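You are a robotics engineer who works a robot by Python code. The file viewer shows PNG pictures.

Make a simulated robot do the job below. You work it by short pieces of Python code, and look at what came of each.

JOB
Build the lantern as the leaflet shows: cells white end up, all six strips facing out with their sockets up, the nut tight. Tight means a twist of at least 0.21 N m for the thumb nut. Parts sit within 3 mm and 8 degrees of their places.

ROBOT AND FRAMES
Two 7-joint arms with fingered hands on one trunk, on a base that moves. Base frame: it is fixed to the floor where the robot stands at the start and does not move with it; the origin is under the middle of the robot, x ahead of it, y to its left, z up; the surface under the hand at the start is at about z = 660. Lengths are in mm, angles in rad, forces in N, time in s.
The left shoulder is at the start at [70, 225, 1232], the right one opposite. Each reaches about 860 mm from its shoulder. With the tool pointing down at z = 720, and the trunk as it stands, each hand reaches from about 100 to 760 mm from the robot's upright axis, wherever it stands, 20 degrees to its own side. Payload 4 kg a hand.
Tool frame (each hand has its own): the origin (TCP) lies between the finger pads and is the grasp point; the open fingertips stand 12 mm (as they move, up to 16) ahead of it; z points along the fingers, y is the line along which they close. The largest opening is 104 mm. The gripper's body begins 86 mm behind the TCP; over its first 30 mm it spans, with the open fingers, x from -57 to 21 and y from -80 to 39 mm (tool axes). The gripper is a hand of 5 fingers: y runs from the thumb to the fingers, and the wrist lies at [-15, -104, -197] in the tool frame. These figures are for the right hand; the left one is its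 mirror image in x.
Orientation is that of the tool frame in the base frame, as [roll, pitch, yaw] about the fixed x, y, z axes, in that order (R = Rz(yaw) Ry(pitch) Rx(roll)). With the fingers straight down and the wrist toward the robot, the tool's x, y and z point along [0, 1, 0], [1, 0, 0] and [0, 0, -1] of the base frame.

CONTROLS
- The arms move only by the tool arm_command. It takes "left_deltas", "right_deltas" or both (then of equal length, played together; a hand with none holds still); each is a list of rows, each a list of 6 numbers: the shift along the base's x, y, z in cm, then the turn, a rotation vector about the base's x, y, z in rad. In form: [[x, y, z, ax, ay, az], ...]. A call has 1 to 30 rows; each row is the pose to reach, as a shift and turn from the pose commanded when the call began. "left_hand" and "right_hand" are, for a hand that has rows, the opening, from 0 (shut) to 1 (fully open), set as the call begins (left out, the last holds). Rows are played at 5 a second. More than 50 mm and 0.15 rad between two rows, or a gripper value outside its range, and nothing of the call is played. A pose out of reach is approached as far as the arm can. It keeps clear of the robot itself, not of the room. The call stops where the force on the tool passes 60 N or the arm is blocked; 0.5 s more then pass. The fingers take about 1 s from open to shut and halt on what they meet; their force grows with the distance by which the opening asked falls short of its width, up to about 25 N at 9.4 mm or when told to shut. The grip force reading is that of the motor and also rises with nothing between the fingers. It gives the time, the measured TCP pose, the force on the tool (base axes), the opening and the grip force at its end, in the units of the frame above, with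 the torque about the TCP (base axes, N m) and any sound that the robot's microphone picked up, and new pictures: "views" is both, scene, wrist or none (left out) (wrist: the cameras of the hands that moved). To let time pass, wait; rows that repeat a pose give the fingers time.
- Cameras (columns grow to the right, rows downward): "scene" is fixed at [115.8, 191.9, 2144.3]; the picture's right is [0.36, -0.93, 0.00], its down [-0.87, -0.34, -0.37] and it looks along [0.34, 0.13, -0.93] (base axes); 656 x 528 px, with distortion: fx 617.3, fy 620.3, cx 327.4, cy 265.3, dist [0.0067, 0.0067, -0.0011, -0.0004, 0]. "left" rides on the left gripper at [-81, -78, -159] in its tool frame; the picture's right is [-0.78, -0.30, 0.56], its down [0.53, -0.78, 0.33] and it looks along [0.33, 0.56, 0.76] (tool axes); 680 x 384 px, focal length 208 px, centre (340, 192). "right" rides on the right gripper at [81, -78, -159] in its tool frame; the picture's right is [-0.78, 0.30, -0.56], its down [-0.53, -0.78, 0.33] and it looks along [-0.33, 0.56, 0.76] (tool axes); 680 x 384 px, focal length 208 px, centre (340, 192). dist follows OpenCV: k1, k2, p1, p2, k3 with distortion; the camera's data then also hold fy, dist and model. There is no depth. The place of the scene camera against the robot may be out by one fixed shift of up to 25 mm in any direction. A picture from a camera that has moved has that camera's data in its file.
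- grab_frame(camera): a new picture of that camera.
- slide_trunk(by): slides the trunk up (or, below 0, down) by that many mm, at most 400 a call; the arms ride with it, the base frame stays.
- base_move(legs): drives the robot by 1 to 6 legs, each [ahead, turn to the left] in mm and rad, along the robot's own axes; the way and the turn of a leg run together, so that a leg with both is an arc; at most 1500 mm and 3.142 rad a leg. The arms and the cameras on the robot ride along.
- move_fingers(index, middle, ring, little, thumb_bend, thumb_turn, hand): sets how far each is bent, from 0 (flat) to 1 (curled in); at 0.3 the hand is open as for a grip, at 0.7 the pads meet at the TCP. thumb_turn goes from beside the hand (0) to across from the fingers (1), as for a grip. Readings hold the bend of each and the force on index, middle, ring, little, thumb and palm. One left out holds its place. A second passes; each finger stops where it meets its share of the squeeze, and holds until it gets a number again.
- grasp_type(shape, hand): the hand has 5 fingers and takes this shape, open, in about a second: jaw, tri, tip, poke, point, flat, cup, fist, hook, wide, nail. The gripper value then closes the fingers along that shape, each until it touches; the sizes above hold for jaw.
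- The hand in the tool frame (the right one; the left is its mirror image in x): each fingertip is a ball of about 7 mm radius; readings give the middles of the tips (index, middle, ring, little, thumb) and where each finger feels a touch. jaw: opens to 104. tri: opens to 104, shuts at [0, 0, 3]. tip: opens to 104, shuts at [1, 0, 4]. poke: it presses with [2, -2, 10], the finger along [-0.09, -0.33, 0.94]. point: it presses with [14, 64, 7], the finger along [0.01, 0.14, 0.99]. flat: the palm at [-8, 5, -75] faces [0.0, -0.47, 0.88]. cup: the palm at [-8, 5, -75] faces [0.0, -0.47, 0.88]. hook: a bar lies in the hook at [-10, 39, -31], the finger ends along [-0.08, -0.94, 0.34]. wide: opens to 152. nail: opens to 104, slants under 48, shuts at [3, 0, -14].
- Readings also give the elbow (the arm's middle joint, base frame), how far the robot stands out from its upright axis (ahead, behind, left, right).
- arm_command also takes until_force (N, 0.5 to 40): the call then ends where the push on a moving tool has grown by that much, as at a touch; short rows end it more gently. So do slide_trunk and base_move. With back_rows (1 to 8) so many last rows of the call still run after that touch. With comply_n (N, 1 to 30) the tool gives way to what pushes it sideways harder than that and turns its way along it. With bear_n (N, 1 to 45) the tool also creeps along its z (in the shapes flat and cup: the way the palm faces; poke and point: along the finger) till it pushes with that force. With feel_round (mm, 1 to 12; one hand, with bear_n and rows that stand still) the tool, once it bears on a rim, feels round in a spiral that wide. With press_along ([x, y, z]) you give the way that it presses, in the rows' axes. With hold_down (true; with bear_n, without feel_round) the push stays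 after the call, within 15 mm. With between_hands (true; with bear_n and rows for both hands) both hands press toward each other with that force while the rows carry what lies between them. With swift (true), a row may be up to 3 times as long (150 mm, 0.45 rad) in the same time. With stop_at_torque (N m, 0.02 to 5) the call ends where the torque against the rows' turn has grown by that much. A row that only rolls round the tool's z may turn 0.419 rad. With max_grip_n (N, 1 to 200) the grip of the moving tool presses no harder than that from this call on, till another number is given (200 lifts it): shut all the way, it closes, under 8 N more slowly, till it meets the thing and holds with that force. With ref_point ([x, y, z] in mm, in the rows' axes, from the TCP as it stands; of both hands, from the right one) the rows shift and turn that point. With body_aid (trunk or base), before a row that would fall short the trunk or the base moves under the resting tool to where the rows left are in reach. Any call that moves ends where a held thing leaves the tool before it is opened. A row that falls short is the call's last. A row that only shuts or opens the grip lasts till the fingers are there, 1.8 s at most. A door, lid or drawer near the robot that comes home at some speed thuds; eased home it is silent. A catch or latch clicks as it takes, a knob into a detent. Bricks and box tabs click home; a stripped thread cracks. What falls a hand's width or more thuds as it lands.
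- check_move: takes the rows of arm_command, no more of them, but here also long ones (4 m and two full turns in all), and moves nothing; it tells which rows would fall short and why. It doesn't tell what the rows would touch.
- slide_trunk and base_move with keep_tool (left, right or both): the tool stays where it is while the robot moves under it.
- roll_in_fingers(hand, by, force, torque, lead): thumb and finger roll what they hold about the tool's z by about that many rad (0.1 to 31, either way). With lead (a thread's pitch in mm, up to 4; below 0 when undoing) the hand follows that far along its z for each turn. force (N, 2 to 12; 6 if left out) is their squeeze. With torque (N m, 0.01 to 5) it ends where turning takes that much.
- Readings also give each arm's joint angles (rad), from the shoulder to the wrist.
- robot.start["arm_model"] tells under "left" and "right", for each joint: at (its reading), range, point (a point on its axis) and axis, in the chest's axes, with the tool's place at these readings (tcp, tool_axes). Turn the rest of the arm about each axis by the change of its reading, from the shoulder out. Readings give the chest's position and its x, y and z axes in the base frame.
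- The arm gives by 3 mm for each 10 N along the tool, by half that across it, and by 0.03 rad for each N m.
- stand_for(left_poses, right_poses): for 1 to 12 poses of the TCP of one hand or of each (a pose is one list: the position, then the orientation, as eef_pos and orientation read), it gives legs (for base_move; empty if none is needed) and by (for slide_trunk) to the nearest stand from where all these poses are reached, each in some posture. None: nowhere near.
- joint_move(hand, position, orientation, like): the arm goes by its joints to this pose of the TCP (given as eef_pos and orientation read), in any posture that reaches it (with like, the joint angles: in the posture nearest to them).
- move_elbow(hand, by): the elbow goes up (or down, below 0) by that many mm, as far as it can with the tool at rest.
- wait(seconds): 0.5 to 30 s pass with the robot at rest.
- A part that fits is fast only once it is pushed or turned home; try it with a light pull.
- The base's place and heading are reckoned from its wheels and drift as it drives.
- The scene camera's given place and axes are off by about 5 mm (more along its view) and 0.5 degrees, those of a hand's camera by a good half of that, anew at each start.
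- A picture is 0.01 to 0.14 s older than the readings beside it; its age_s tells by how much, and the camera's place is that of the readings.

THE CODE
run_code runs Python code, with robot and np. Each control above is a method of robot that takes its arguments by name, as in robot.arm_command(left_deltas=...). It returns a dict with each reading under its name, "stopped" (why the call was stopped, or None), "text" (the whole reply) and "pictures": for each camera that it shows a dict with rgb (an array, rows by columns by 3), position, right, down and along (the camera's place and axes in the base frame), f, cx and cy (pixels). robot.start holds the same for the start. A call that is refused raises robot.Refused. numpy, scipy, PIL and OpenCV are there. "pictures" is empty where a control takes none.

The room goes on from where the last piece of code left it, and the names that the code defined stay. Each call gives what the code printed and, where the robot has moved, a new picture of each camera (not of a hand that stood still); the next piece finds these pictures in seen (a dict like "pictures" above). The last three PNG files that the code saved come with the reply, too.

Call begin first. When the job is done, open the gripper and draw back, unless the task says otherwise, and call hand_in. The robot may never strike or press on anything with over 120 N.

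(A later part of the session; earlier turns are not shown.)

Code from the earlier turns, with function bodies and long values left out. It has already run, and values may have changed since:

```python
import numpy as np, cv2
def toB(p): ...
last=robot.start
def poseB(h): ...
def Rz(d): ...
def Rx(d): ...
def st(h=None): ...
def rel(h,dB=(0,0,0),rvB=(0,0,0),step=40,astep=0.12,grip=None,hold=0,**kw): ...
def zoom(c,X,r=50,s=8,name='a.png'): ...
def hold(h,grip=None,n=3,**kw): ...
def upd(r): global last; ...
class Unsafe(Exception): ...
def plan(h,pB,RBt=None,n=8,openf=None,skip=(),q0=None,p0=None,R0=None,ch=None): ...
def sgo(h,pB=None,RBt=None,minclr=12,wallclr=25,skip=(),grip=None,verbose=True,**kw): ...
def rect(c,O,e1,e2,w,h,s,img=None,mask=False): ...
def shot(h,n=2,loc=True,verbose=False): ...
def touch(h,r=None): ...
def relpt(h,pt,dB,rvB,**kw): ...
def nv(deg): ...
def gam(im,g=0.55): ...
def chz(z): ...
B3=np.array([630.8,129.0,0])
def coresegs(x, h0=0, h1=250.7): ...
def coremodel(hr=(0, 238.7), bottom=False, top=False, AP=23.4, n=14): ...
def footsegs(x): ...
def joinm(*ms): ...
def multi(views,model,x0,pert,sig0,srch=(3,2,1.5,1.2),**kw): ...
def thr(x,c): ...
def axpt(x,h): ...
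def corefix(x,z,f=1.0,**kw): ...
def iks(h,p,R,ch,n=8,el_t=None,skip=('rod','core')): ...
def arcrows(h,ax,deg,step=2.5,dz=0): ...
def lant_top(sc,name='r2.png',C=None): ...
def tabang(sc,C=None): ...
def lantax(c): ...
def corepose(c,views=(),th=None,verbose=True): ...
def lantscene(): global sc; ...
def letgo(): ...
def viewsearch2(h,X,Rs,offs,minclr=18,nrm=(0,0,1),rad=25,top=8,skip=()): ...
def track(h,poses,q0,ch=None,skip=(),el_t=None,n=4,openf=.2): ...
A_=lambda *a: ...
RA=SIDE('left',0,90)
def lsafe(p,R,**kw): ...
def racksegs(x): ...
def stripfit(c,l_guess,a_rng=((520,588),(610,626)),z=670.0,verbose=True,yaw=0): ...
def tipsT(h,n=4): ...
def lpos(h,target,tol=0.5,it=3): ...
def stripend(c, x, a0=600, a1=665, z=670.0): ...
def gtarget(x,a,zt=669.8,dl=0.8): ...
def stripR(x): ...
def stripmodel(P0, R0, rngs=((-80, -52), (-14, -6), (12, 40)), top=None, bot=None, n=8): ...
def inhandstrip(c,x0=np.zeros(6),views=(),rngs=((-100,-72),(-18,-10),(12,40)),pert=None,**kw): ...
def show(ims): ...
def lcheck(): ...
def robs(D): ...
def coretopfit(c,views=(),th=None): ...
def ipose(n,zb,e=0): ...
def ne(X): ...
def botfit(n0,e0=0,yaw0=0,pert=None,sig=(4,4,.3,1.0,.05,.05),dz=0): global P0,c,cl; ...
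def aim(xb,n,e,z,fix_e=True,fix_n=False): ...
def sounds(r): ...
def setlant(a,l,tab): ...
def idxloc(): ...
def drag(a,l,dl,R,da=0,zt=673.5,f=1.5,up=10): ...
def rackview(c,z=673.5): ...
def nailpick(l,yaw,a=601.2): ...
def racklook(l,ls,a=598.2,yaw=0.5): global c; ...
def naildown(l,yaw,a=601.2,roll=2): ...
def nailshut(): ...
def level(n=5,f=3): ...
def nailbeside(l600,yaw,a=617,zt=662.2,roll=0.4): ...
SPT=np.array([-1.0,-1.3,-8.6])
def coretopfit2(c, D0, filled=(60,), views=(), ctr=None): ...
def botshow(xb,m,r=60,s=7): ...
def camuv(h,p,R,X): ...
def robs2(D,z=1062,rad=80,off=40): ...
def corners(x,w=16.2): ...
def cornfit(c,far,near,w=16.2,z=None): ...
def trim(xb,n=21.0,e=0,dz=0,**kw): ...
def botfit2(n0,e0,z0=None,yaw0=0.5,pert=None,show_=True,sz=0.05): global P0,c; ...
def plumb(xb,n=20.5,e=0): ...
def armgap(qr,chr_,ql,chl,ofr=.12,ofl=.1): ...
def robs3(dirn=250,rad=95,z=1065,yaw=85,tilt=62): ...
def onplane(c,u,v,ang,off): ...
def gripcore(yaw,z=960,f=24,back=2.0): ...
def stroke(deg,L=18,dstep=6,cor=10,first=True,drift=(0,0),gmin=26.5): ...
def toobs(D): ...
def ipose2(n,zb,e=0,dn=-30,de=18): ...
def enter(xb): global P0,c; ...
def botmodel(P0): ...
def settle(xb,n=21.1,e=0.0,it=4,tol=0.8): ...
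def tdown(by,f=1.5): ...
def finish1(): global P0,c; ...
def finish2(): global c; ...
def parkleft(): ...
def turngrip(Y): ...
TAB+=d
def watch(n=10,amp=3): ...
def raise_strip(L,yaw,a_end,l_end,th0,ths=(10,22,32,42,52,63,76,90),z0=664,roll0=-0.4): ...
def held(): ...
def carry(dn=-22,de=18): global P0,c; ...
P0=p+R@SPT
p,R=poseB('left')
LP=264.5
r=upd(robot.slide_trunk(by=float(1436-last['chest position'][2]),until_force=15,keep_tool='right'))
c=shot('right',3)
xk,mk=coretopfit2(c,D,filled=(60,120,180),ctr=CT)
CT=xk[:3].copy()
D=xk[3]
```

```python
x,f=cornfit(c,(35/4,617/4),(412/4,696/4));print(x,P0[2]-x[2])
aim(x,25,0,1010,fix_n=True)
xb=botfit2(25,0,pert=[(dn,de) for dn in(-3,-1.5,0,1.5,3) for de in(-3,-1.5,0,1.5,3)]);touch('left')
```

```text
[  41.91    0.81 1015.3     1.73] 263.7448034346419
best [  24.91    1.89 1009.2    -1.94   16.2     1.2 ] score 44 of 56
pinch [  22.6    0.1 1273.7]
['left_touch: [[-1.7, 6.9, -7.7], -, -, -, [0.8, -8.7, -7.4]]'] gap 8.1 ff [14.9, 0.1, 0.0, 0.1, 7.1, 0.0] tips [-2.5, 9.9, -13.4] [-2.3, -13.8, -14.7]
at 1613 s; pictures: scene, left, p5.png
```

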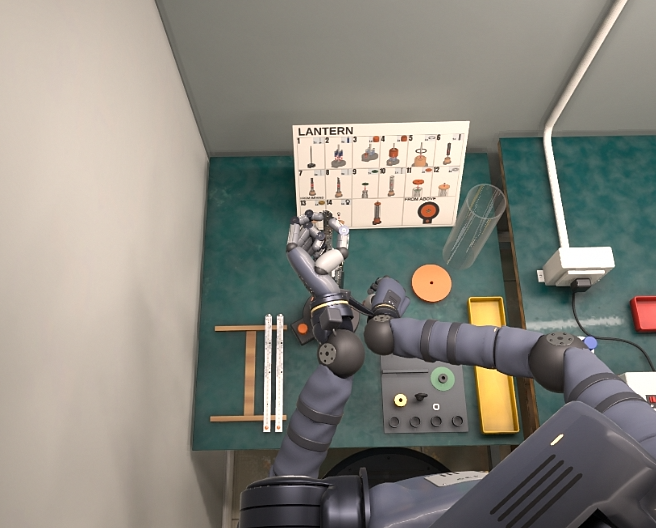

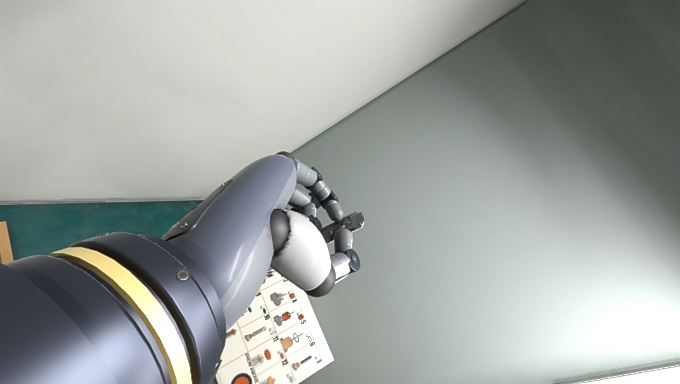

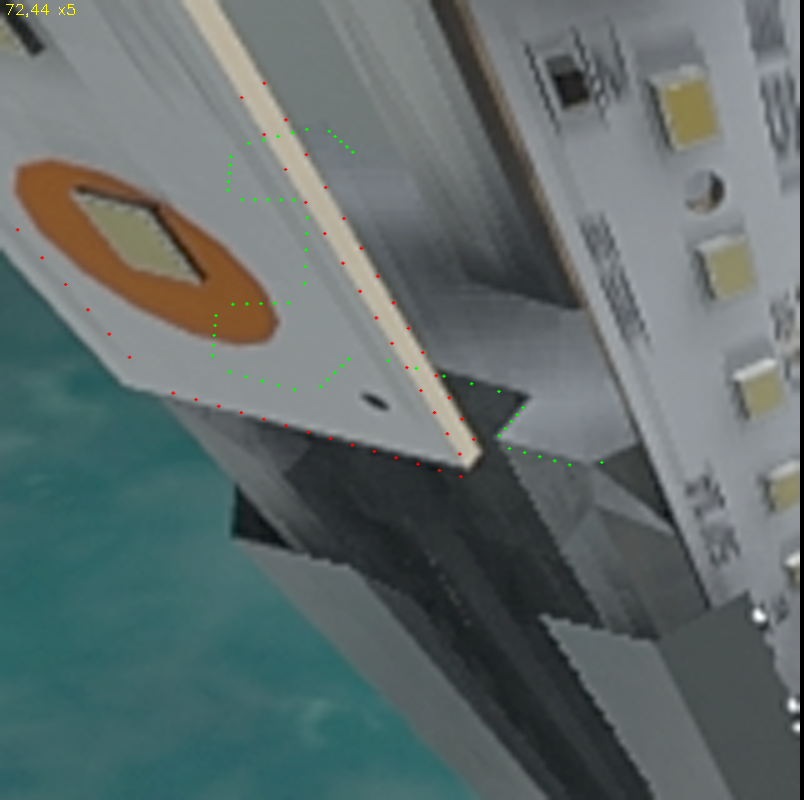

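```python
x,f=cornfit(c,(72+124/5,44+385/5),(72+470/5,44+470/5));print(x,P0[2]-x[2])
LP=262.8
xb=botfit2(x[0],x[1],yaw0=x[3],pert=[(0,0),(-.5,-.5)],show_=False)
trim(xb,22,0,dz=1008-xb[2]);xb=botfit2(22,0,yaw0=xb[3],show_=False)
xb,ok=settle(xb,n=21.8,tol=1.0);print(ok)
def mouth(xb):
    r=tdown(xb[2]-998.5,2.0)
    xb=botfit2(21.5,0,yaw0=xb[3],show_=False)
    if r['stopped'] or abs(xb[1])>2 or xb[0]>25:return False
    r=rel('left',-(xb[0]-15.5)*nv(D)-xb[1]*nv(D+90),step=1.5,until_force=2.5,hold=1);print(r['stopped']);touch('left');return True
if ok:print(mouth(xb))
xb=botfit2(20,0)
```

```text
[  26.01    2.59 1010.94    1.68] 262.76393755072127
best [  25.98    2.5  1010.92    1.77   16.2     1.2 ] score 50 of 56
pinch [  22.6    0.1 1273.7]
best [  20.9     0.11 1008.11    0.93   16.2     1.2 ] score 47 of 56
pinch [  20.    -2.8 1270.9]
True
None [ 0.6 -0.   0.4] [  18.8   -1.7 1261.9]
best [ 20.47  -0.41 999.11   1.32  16.2    1.2 ] score 52 of 56
pinch [  18.8   -1.7 1261.9]
None
['left_touch: [[-3.5, 5.7, -7.6], -, -, -, [0.8, -9.2, -7.2]]'] gap 8.1 ff [16.2, 0.1, 0.0, 0.1, 7.2, 0.0] tips [-2.5, 9.9, -13.4] [-2.3, -13.8, -14.7]
True
best [ 19.45   0.74 998.72   1.48  16.2    1.2 ] score 52 of 56
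pinch [  14.7   -0.4 1261.5]
at 1616 s; pictures: scene, left, p6.png
```

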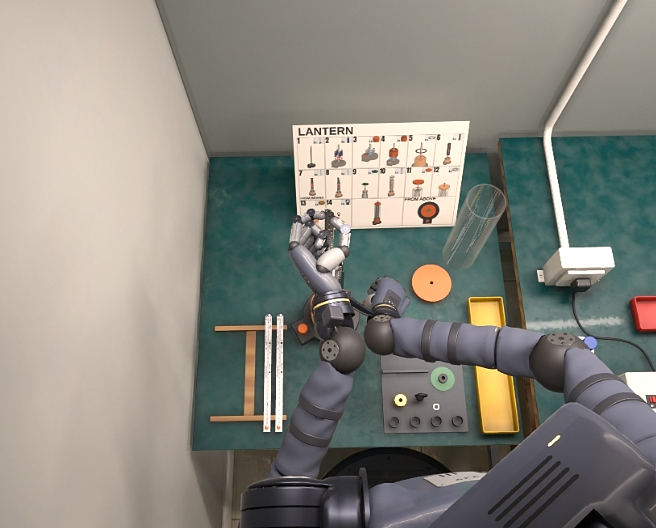

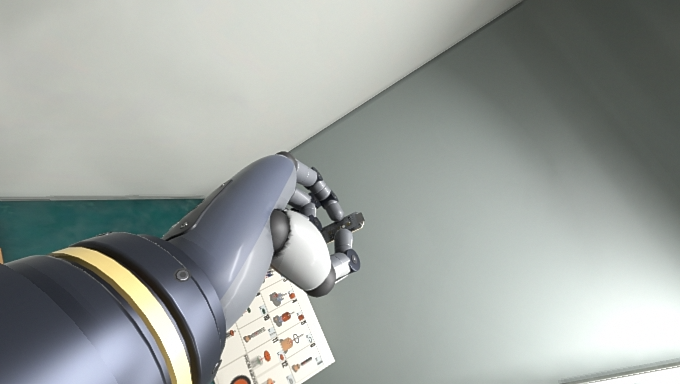

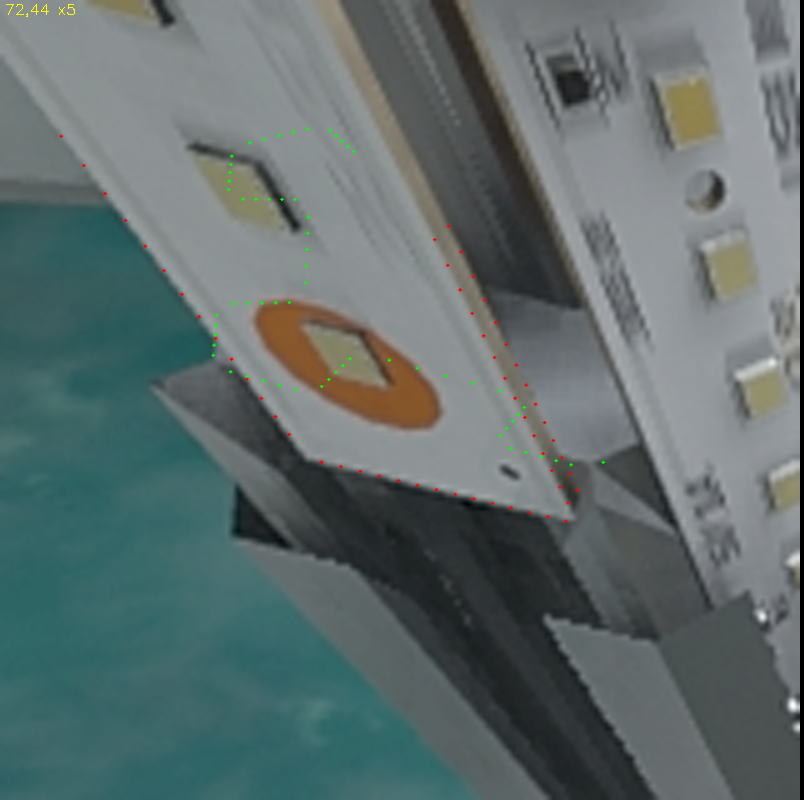

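```python
r=tdown(17,2.0);touch('left')
c=shot('right',2);show([gam(zoom(c,np.r_[CT[:2],990]+18*nv(D),r=80,s=5,name=None))])
```

```text
None [0.4 1.1 0.2] [  13.7   -1.5 1244.3]
['left_touch: [[-4.4, 6.3, -8.2], -, -, -, [0.9, -8.9, -7.4]]'] gap 8.0 ff [16.4, 0.0, 0.1, 0.0, 7.2, 0.0] tips [-2.5, 9.9, -13.4] [-2.3, -13.8, -14.7]
at 1618 s; pictures: scene, left, p0.png
```

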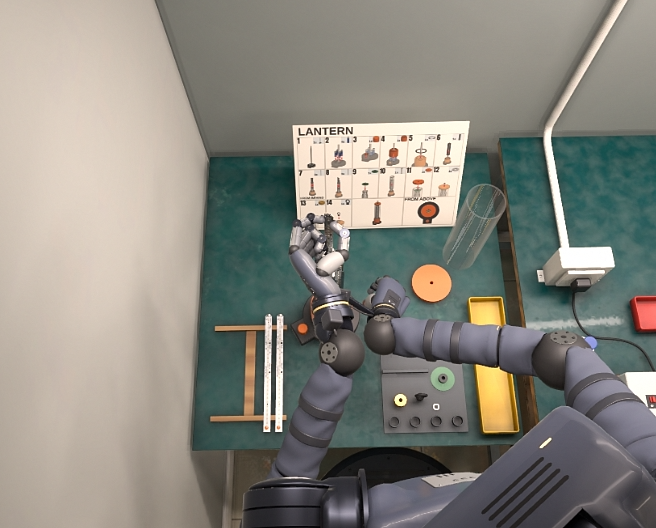

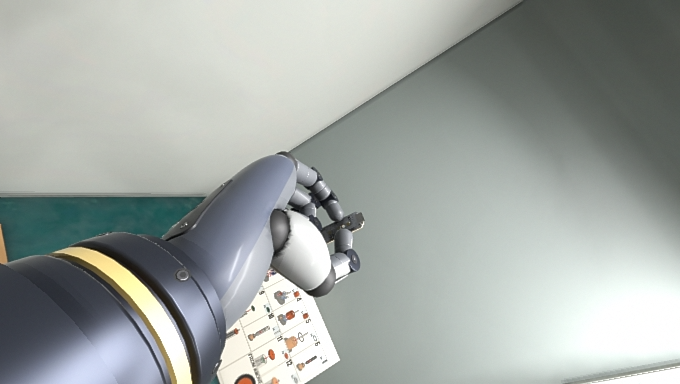

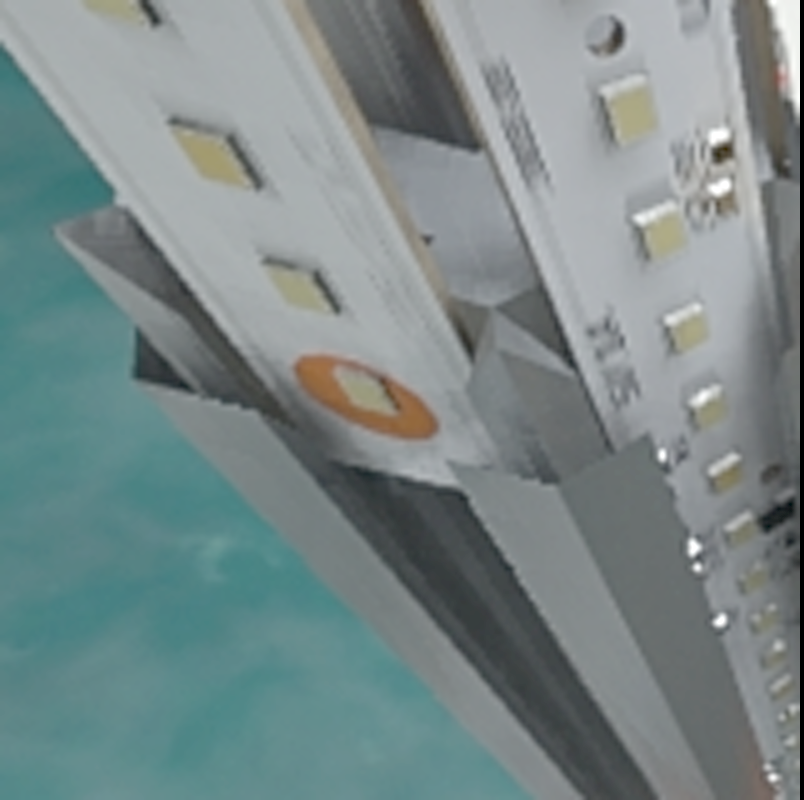

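```python
def finish1():
    global c,P0
    p,R=poseB('left');pn=ne(p+R@SPT)
    rel('left',(19.3-pn[0])*nv(D)-pn[1]*nv(D+90)*0.7,step=2,until_force=3,hold=1)
    r=tdown(25,3.0)
    if r['stopped']:raise Unsafe('touch')
    p_,R_=robs3(D+85,110,1075,D-60,57);q,e,el,w=plan('right',p_,R_,openf=.12)
    g=[armgap(q,None,last['left_joint angles'],chz(last['chest position'][2]-dz))[0] for dz in(0,110,170,220)];print('gaps',g)
    if min(g)<30:raise Unsafe('arms')
    sgo('right',p_,R_,minclr=15,step=20,astep=0.08,until_force=4)
    zs=1038.8-285+LP+4
    for k in range(7):
        p,R=poseB('left');pn=ne(p+R@SPT)
        if pn[2]-zs<1.5:break
        if abs(pn[0]-19.8)>1.6 or abs(pn[1])>1.6:rel('left',0.7*((19.8-pn[0])*nv(D)-pn[1]*nv(D+90)),step=2,until_force=3,hold=1)
        r=tdown(min(pn[2]-zs,90),3.0)
        if toB(r['left_ft_force'])[2]>2.2 or last['left_finger forces'][0]<1.5:break
    touch('left')
    c=shot('right',2);show([gam(zoom(c,np.r_[CT[:2],1025]+18*nv(D+20),r=90,s=5,name=None))])
finish1()
```

```text
None [0.1 0.3 0. ] [  20.2    1.1 1220.7]
gaps [116, 62, 62, 85]
right [649.8  57.5 893.8] elb [ 425. -305. 1205.] [(35, 'core', 34), (55, 'rod', 34)]
None [ 0.3 -0.2  0.1] [  20.3    0.6 1129.1]
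None [-0.9 -0.3  0.2] [  20.2    0.6 1041. ]
None [-0.3 -1.4  0. ] [  19.9    0.5 1020.8]
['left_touch: [[-3.1, 6.6, -8.3], -, -, -, [0.5, -9.3, -6.4]]'] gap 7.8 ff [12.9, 0.0, 0.0, 0.0, 4.7, 0.0] tips [-3.6, 11.5, -13.9] [-2.3, -13.8, -14.7]
at 1638 s; pictures: scene, right, left, p1.png
```

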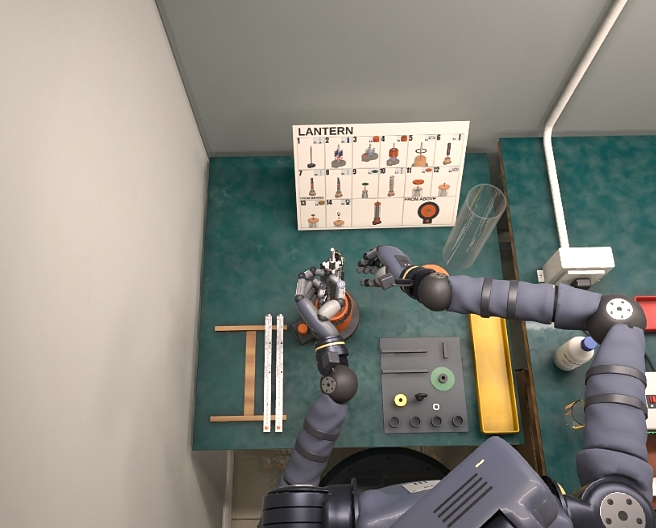

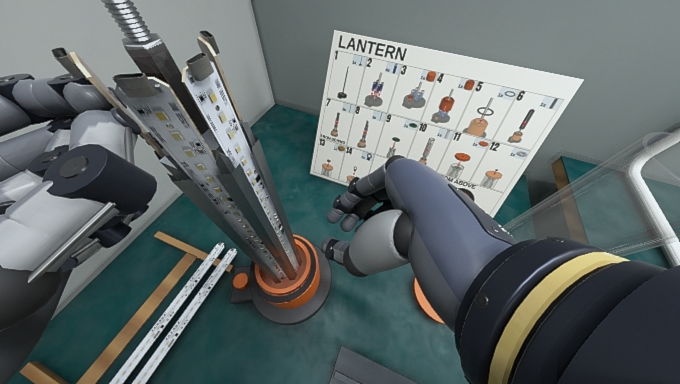

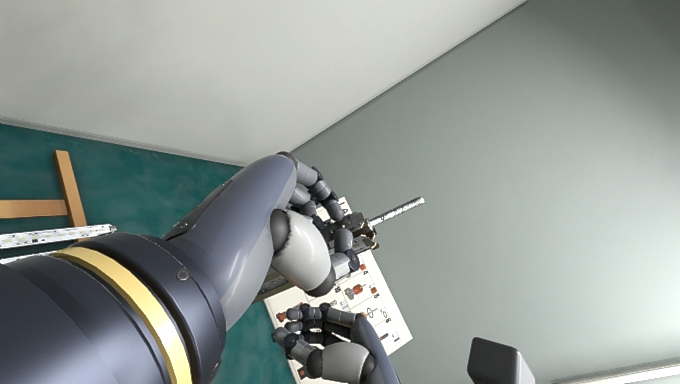

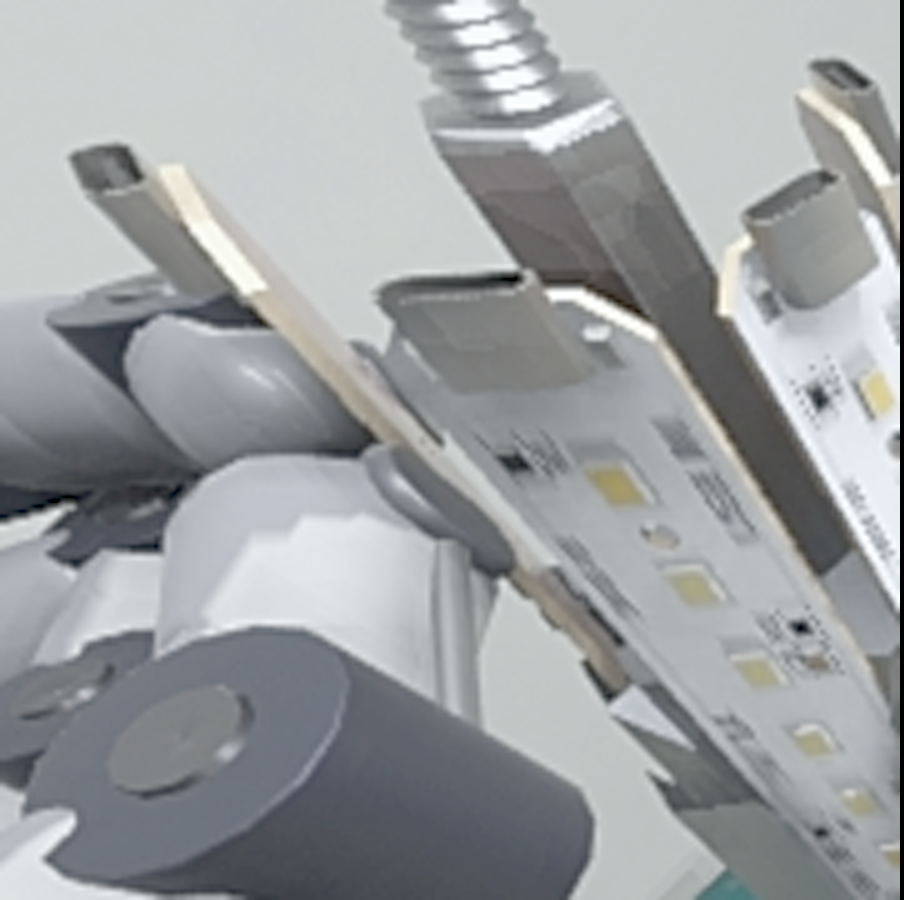

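```python
finish2()
```

```text
>> stopped in row 6 (left hand): the force on the tool changed by as much as was asked; the commanded pose now lies on the row's line, as far along as the tool got
stopped in row 6 (left hand): the force on the tool changed by as much as was asked; the commanded pose now lies on the row's line, as far along as the tool got [0.1 0.5 0.4]
['left_touch: [[-2.8, 7.0, -8.1], -, -, -, [0.2, -9.2, -7.2]]'] gap 7.8 ff [13.2, 0.0, 0.0, 0.1, 4.3, 0.0] tips [-3.6, 11.5, -13.9] [-2.3, -13.8, -14.7]
[  20.8    0.2 1017.2] seat 1016.5999999999999
[] gap 16.5 ff [0.0, 0.0, 0.0, 0.0, 0.0, 0.0] tips [-2.7, 16.0, -13.2] [-1.7, -17.9, -14.9]
None
[] gap 16.5 ff [0.0, 0.0, 0.1, 0.1, 0.0, 0.0] tips [-2.7, 16.0, -13.2] [-1.7, -17.9, -14.9]
None
at 1645 s; pictures: scene, left, p2.png
```

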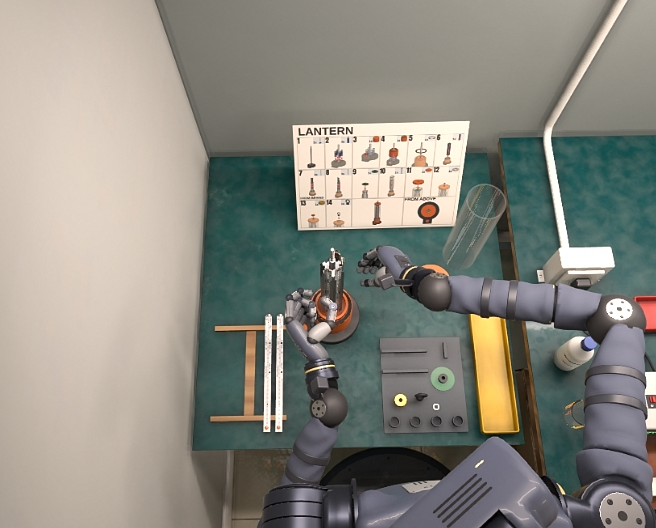

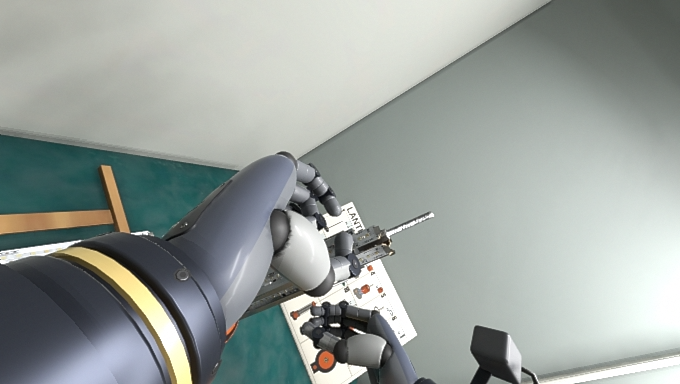

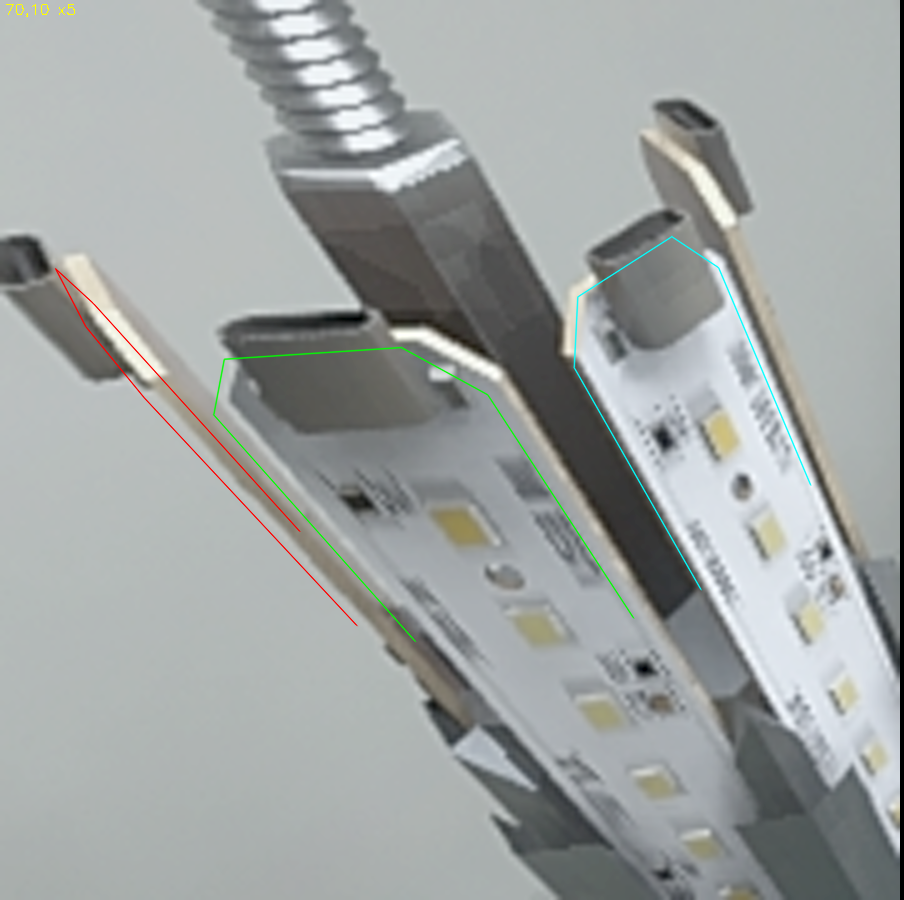

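```python
parkleft();turngrip(D-90)
```

```text
left [570.7 341.2 850.4] elb [122. 265. 867.] plan [123. 250. 864.] [(23, 'core', 34, 0.1), (43, 'rod', 34, 0.1)]
right [613.2  31.5 959.9] elb [ 256. -360.  892.] [(60, 'core', 34), (65, 'psu', 64)]
[ 0.31  0.35 -0.89  1.89 -0.61 -0.46  2.61]
right [607.5  59.6 960.3] elb [ 258. -331.  884.] [(42, 'core', 34), (62, 'rod', 34)]
 fine [ 0.96  0.64 -2.36] [0. 0. 0.] 53
 fine [ 0.69 -0.3   1.15] [0. 0. 0.] 55
['right_touch: [[5.6, 21.8, 3.9], [-11.4, 23.2, 8.8], [-27.5, 22.8, -2.9], [-42.5, 22.7, -10.3], [0.4, -23.6, -0.9]]'] gap 36.3 ff [10.0, 5.4, 1.7, 1.4, 14.0, 0.1] tips [5.8, 24.5, 3.8] [-0.2, -27.2, 2.6]
right B [627.09 126.15 958.7 ] z [0.44, 0.898, -0.006] y [0.898, -0.44, 0.005] F [ 0.59 -1.97  0.4 ] T [-0.08, -0.09, -0.22] gap 36.3 gf 15.3 ff [10.0, 5.4, 1.7, 1.4, 14.0, 0.1] elb [ 261.1  -247.47  878.  ] q [0.31, 0.01, -0.9, 1.67, -0.81, -0.55, 2.56]
at 1657 s; pictures: scene, right, left
```

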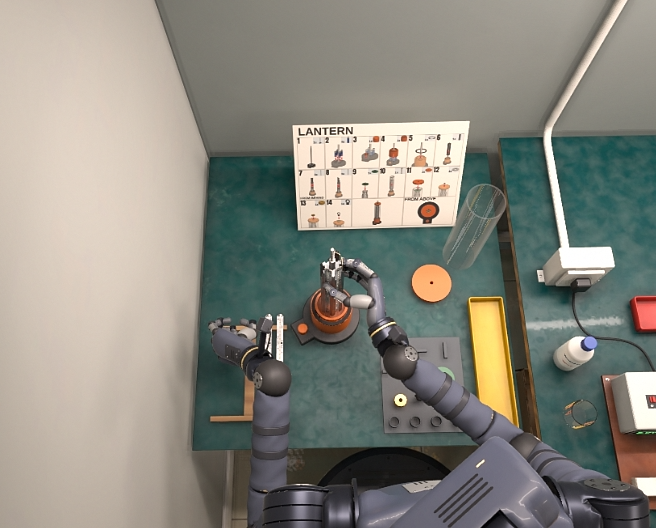

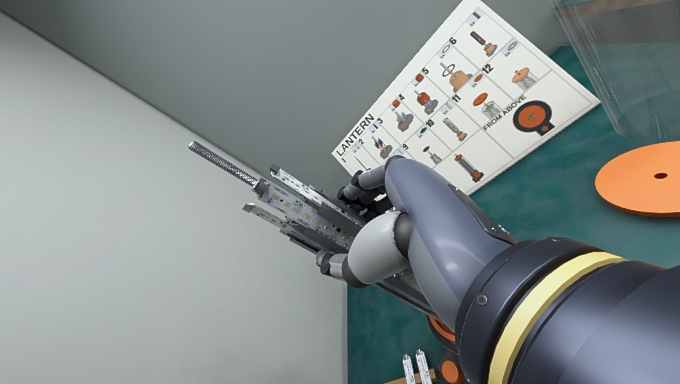

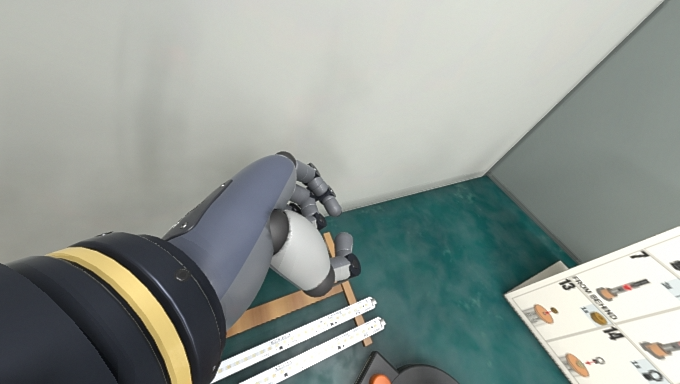

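```python
def regrip(dz=2.0,dyaw=0):
    hold('right',0.55,n=3);p,R=poseB('right');relpt('right',p+2*R[:,2],dz*R[:,2],np.radians([0,0,dyaw]),step=2,hold=2)
    r=hold('right',0.0,n=8,max_grip_n=24);touch('right');st('right')
regrip(2.0)
```

```text
['right_touch: [[6.9, 22.2, 7.1], [-9.6, 24.0, 10.8], [-30.0, 23.2, 3.6], [-42.6, 24.3, -11.5], [0.0, -20.8, 2.0]]'] gap 30.1 ff [10.7, 7.9, 2.9, 0.7, 20.9, 0.0] tips [6.3, 21.8, 3.4] [1.1, -21.5, 1.5]
right B [626.76 128.24 958.8 ] z [0.437, 0.899, -0.006] y [0.899, -0.437, 0.004] F [-0.19 -2.3   0.2 ] T [-0.07, -0.03, -0.17] gap 30.1 gf 24.1 ff [10.7, 7.9, 2.9, 0.7, 20.9, 0.0] elb [ 265.62 -242.52  878.6 ] q [0.31, 0.0, -0.9, 1.66, -0.81, -0.54, 2.56]
at 1662 s; pictures: scene, right
```

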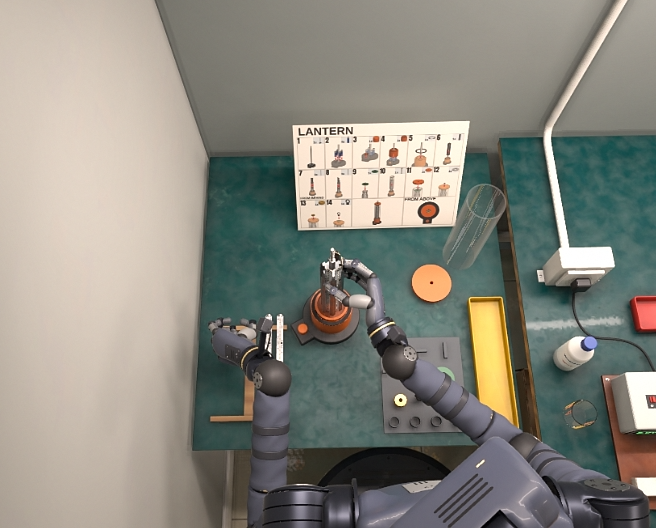

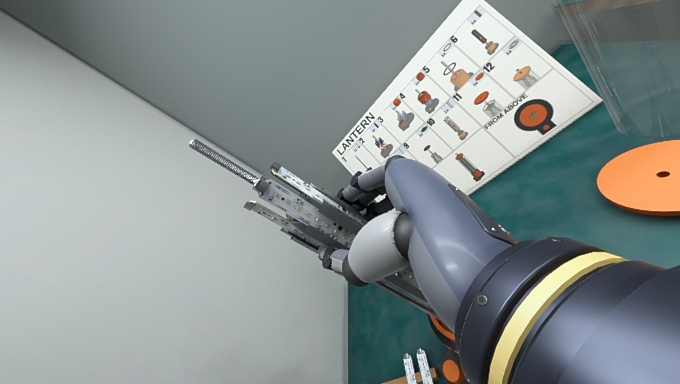

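```python
d=stroke(60,drift=(-0.5,0));TAB+=d
letgo()
p,R=poseB('right');r=rel('right',-65*R[:,2],step=15,until_force=4);st('right');print(TAB,B3)
hold('right',0.12,n=3)
```

```text
4 [ 0.2 -0.8 -4.2] T 0.6 gap 28.9 ax [627.  130.9 958.8]  [[6.1, 21.4, 7.1], [-13.6, 23.2, 10.9], [-32.0, 22.8, 6.6], [-43.2, 22.5, -12.3], [-0.2, -22.5, -1.4]]
10 [ -0.7  -0.5 -12.6] T 0.79 gap 29.0 ax [628.1 130.3 961.1] 
16 [  0.9   1.4 -16.1] T 0.54 gap 29.3 ax [628.2 129.6 962.3]  [[3.7, 22.2, 8.0], [-14.0, 23.4, 11.4], [-31.2, 22.0, 6.0], [-43.4, 21.2, -11.6], [-2.2, -23.8, -0.5]]
22 [  0.7   0.4 -15.8] T 0.64 gap 29.1 ax [629.1 130.4 963.3] 
28 [  0.7   0.5 -16.2] T 0.58 gap 29.1 ax [629.5 131.6 964.6]  [[6.4, 22.1, 8.6], [-13.7, 23.2, 10.6], [-31.1, 23.7, 5.3], [-43.8, 22.7, -12.1], [0.1, -23.9, -2.1]]
34 [  0.3   0.7 -14.8] T 0.62 gap 28.9 ax [630.7 132.6 966.6] 
40 [ -0.    0.4 -16.6] T 0.53 gap 28.1 ax [630.1 134.4 966. ]  [[6.5, 22.2, 9.4], [-14.7, 23.6, 10.7], [-28.5, 22.4, -1.3], [-44.4, 22.2, -10.6], [-1.8, -24.1, -2.3]]
46 [  1.   -0.1 -15. ] T 0.66 gap 28.2 ax [629.9 136.  966.7] 
52 [ -0.4   0.3 -16.8] T 0.55 gap 28.6 ax [629.7 136.1 966.6]  [[7.0, 22.0, 8.8], [-13.9, 23.2, 11.5], [-29.0, 22.7, -1.9], [-44.2, 21.8, -11.5], [-2.2, -23.9, -1.5]]
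58 [  0.3   0.5 -15.3] T 0.71 gap 28.9 ax [629.6 139.  968. ] 
60 [  0.8   1.5 -15.9] T 0.5 gap 28.8 ax [631.4 139.4 968.8] 
 ease [  0.2   0.8 -10. ] [0.16, -0.18, -0.22]
 ease [ 2.3 -0.5 -2.3] [0.27, -0.26, -0.16]
[630.13 141.24] 174.3
right B [662.65  83.59 967.3 ] z [-0.523, 0.852, -0.004] y [0.852, 0.523, 0.001] F [ 0.36 -0.69  0.4 ] T [0.03, 0.01, 0.02] gap 69.6 gf 0.3 ff [0.0, 0.1, 0.0, 0.0, 0.0, 0.0] elb [ 442.67 -321.01 1039.6 ] q [1.1, 0.24, -1.46, 0.94, -0.1, 0.8, 2.76]
174.3 [629.13 140.24   0.  ]
at 1682 s; pictures: scene, right
```

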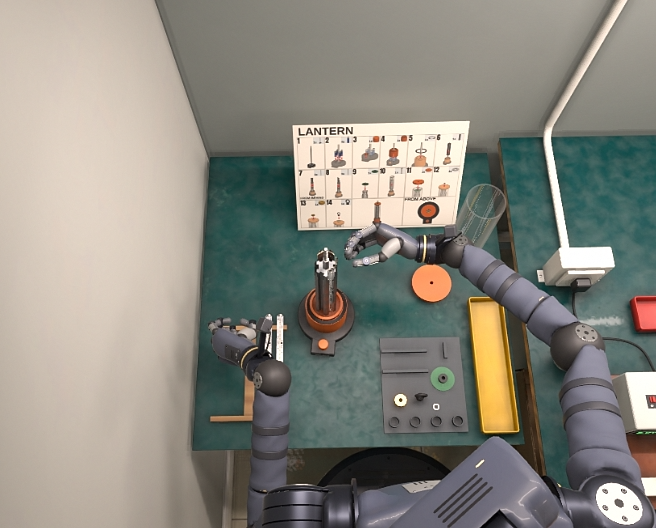

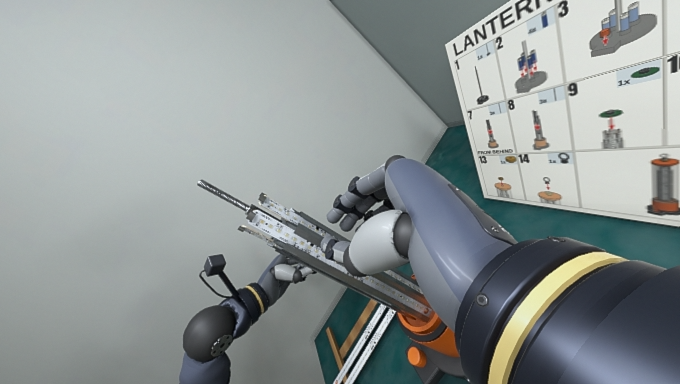

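```python
sgo('left',A_(490,320,730),Rz(0)@Rx(0)@RA,skip=('strips','table'),grip=0.19,minclr=10,wallclr=10);print(lcheck())
drag(492,285.8-4,40,Rz(0)@Rx(-3)@RA)
def midlook(l,ls):
    global c
    sgo('left',A_(490,l,700),Rz(0)@Rx(0.4)@RA,skip=('strips','table'),minclr=5,wallclr=5,step=15)
    c=shot('left',3);o=[stripfit(c,lg,a_rng=((500,560),(560,620)),z=673.5,yaw=y_) for lg,y_ in ls]
    show([gam(rect(c,A_(680,450,673.5),A_(0,-1,0),A_(-1,0,0),220,360,2.2))]);return o
o=midlook(335,[(312,0),(256,0)])
```

```text
left [491.  318.2 730.6] elb [173. 249. 864.] [(60, 'core', 51), (81, 'rod', 51)]
[172.55 248.6  864.3 ]
left [488.1 266.2 675.7] elb [163. 216. 856.] [(28, 'core', 51), (48, 'rod', 51)]
tips [[491.7 280.6 688.1]
 [489.7 245.9 692.3]]
  >> stopped in row 11 (left hand): the force on the tool changed by as much as was asked; the commanded pose now lies on the row's line, as far along as the tool got
stopped in row 11 (left hand): the force on the tool changed by as much as was asked; the commanded pose now lies on the row's line, as far along as the tool got [491.8 280.8 680.4] [-0.1 -0.3  0.4]
['left_touch: [[-4.6, 18.7, -6.4], -, -, -, -]'] gap 18.7 ff [0.5, 0.0, 0.1, 0.1, 0.0, 0.0] tips [-3.6, 16.9, -12.5] [-1.7, -17.9, -14.9]
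[491.  281.5 681.6] [-0.6 -0.5  2.5]
None [490.5 322.  682.1] [ 0.4 -0.6  2.4]
['left_touch: [[-5.5, 20.5, -6.6], -, -, -, -]'] gap 19.4 ff [2.6, 0.1, 0.0, 0.1, 0.0, 0.0] tips [-2.8, 17.2, -14.1] [-2.0, -17.8, -15.3]
left [489.4 335.1 698.2] elb [166. 263. 867.] [(74, 'wall', 2), (75, 'core', 51)]
strip [313.67   1.8   14.46] score 26
strip [255.39  -0.37  16.31] score 37
at 1698 s; pictures: scene, left, p3.png
```

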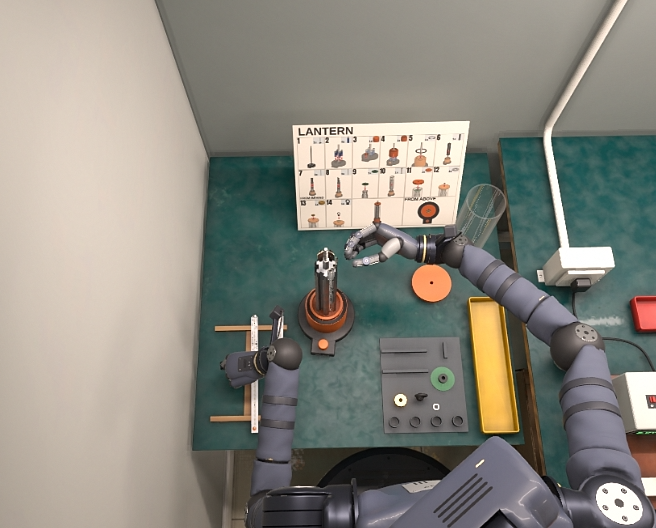

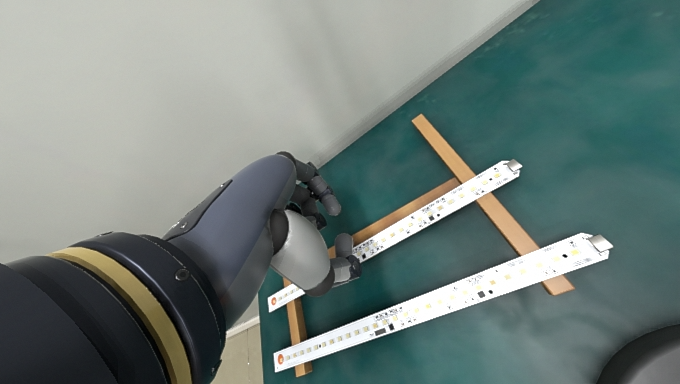

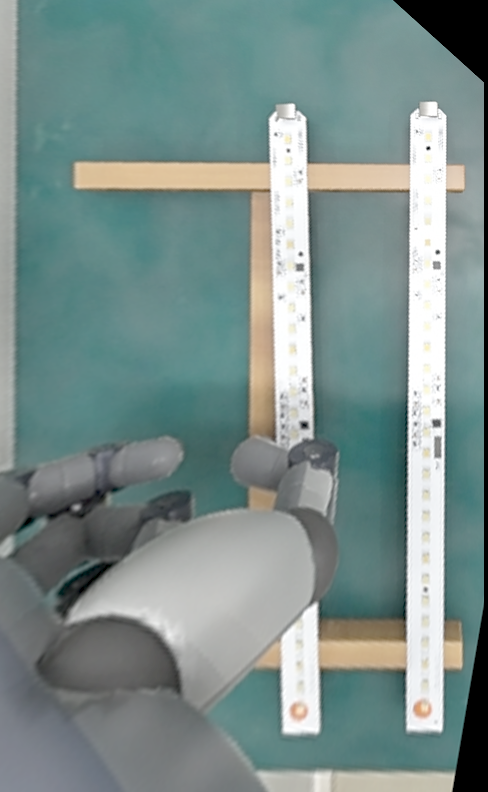

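```python
drag(496,316.2-4,42,Rz(0)@Rx(-3)@RA)
R6=Rz(0)@Rx(-5)@RA;T=A_(482,255.8-4,688.5)-R6@idxloc();print(plan('left',T,R6,skip=('strips','table'),openf=.19))
```

```text
left [494.3 293.6 678.4] elb [171. 242. 864.] [(44, 'core', 51), (65, 'rod', 51)]
tips [[498.9 311.8 689.2]
 [499.  275.7 693.4]]
  >> stopped in row 12 (left hand): the force on the tool changed by as much as was asked; the commanded pose now lies on the row's line, as far along as the tool got
stopped in row 12 (left hand): the force on the tool changed by as much as was asked; the commanded pose now lies on the row's line, as far along as the tool got [497.  309.3 682.1] [ 0.3 -0.6  0.9]
['left_touch: [[-4.3, 21.3, -7.0], -, -, -, -]'] gap 19.6 ff [0.4, 0.0, 0.0, 0.0, 0.1, 0.0] tips [-2.8, 16.8, -14.1] [-2.0, -17.8, -15.3]
[496.9 309.2 681.7] [-0.2  0.4  3. ]
None [498.1 353.3 679.2] [-0.2  0.1 -0.2]
[] gap 19.3 ff [0.0, 0.0, 0.0, 0.0, 0.0, 0.0] tips [-2.3, 17.6, -13.5] [-2.0, -17.8, -15.3]
(array([-0.04,  0.07, -0.19,  1.76, -0.5 , -1.8 ,  1.67]), np.float64(2.0146733944600343e-05), array([160.1 , 210.28, 857.64]), [(22, 'core', 51, 1.0), (43, 'rod', 51, 1.0), (55, 'btn', 33, 1.0), (65, 'lant', 51, 0.88), (86, 'base', 30, 1.0), (86, 'wall', 2, 0.12)])
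at 1711 s; pictures: scene, left
```

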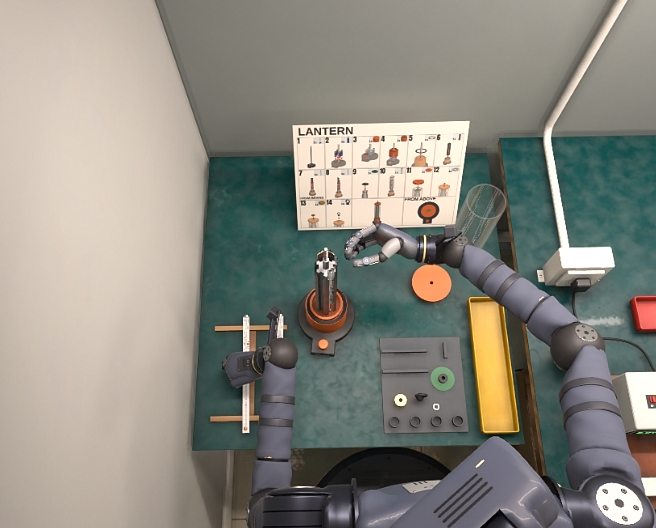

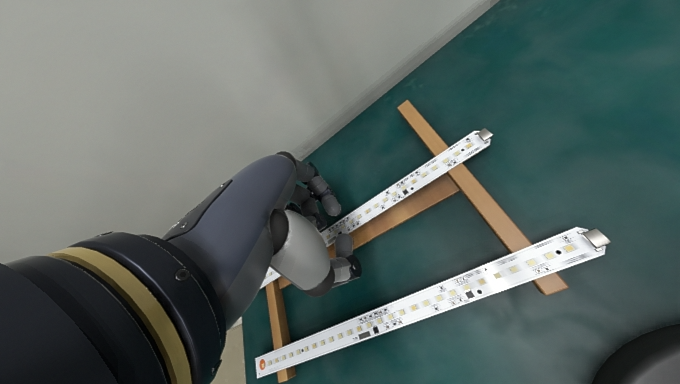

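```python
rel('left',[0,0,8],step=8)
drag(487,255.8-4,26,Rz(0)@Rx(-4)@RA)
o=midlook(360,[(340,0),(276,0)])
```

```text
left [483.3 234.  675.9] elb [165. 208. 857.] [(16, 'core', 51), (37, 'rod', 51)]
tips [[486.8 251.9 688.5]
 [485.1 218.1 691.9]]
  >> stopped in row 9 (left hand): the force on the tool changed by as much as was asked; the commanded pose now lies on the row's line, as far along as the tool got
stopped in row 9 (left hand): the force on the tool changed by as much as was asked; the commanded pose now lies on the row's line, as far along as the tool got [487.8 251.3 682.6] [-0.3 -0.3  2.3]
['left_touch: [[-4.7, 21.0, -6.6], -, -, -, -]'] gap 19.3 ff [1.6, 0.1, 0.1, 0.2, 0.0, 0.1] tips [-3.6, 16.2, -14.5] [-2.0, -17.8, -15.3]
[487.8 251.3 682.3] [0.3 0.1 0.7]
None [487.1 277.9 682.2] [-0.1 -0.9  3.1]
['left_touch: [[-5.9, 20.5, -6.4], -, -, -, -]'] gap 18.4 ff [3.1, 0.0, 0.0, 0.0, 0.1, 0.0] tips [-2.3, 17.2, -13.2] [-2.0, -17.8, -15.3]
left [490.5 361.6 699.6] elb [166. 272. 865.] [(49, 'wall', 2), (97, 'core', 51)]
strip [341.38   1.24  16.48] score 38
strip [274.28  -0.94  16.24] score 37
at 1726 s; pictures: scene, left, p4.png
```

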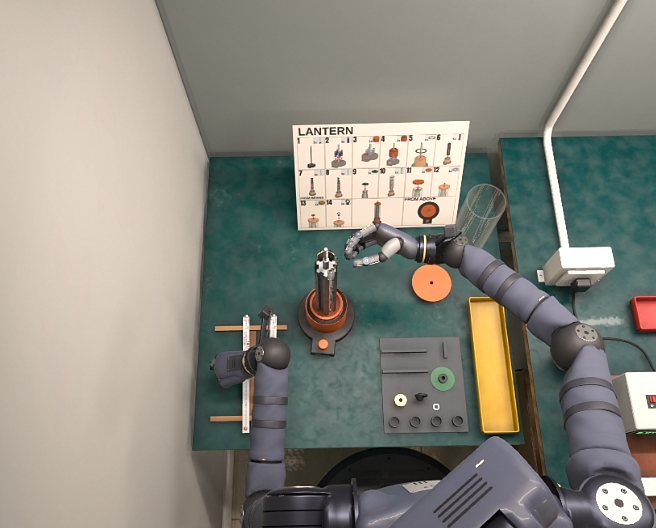

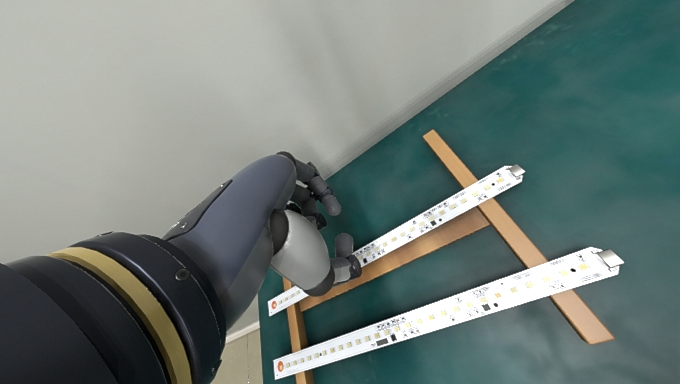

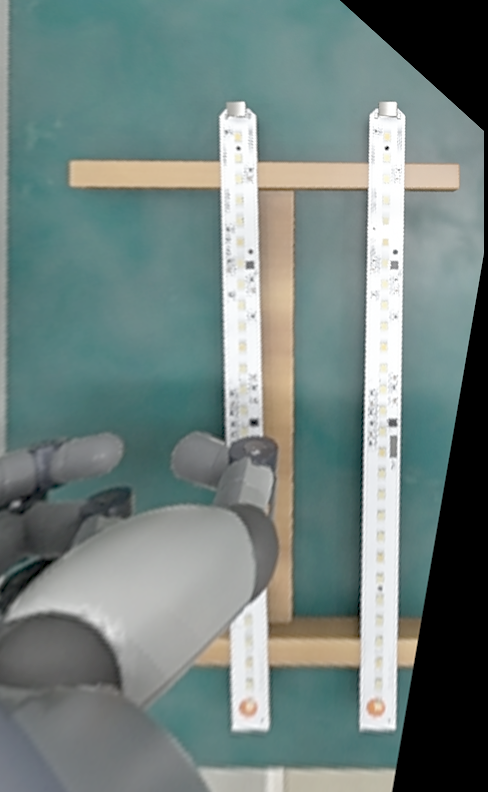

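```python
o=racklook(358,[(341,1.2)],yaw=0)
G=nailbeside(o[0][0],o[0][1]+1,a=616.5,roll=1.0)
r=hold('left',0.0,n=6,max_grip_n=5);touch('left');st('left')
```

```text
left [597.  356.4 690.1] elb [272. 257. 886.] [(45, 'core', 65), (54, 'wall', 2)]
strip [340.61   1.15  16.83] score 22
left [613.9 340.5 675.3] elb [293. 242. 892.] [(25, 'core', 65), (46, 'rod', 65)]
[612.4 341.1 671.3] roll 0.9
None [614.8 341.5 660.7] [613.5 341.  662.2]
[] gap 22.2 ff [0.1, 0.0, 0.0, 0.0, 0.1, 0.0] tips [-1.1, 19.3, -13.5] [-1.5, -20.1, -15.0]
roll 0.9 [[615.2 360.6 674.5]
 [617.  321.2 675.4]]
['left_touch: [[-3.1, 6.1, -12.6], -, -, -, [-2.4, -9.0, -10.0]]'] gap 9.8 ff [4.8, 0.1, 0.0, 0.0, 5.0, 0.0] tips [-2.7, 10.2, -12.4] [-3.2, -14.4, -15.0]
left B [614.32 340.28 661.8 ] z [0.001, 0.016, -1.0] y [-0.036, 0.999, 0.016] F [-0.74  0.3   1.3 ] T [-0.03, 0.01, 0.02] gap 9.8 gf 4.7 ff [4.8, 0.1, 0.0, 0.0, 5.0, 0.0] elb [295.19 240.67 891.9 ] q [0.38, 0.16, -0.1, 1.15, -0.48, -1.57, 1.66]
at 1738 s; pictures: scene, left, p5.png
```

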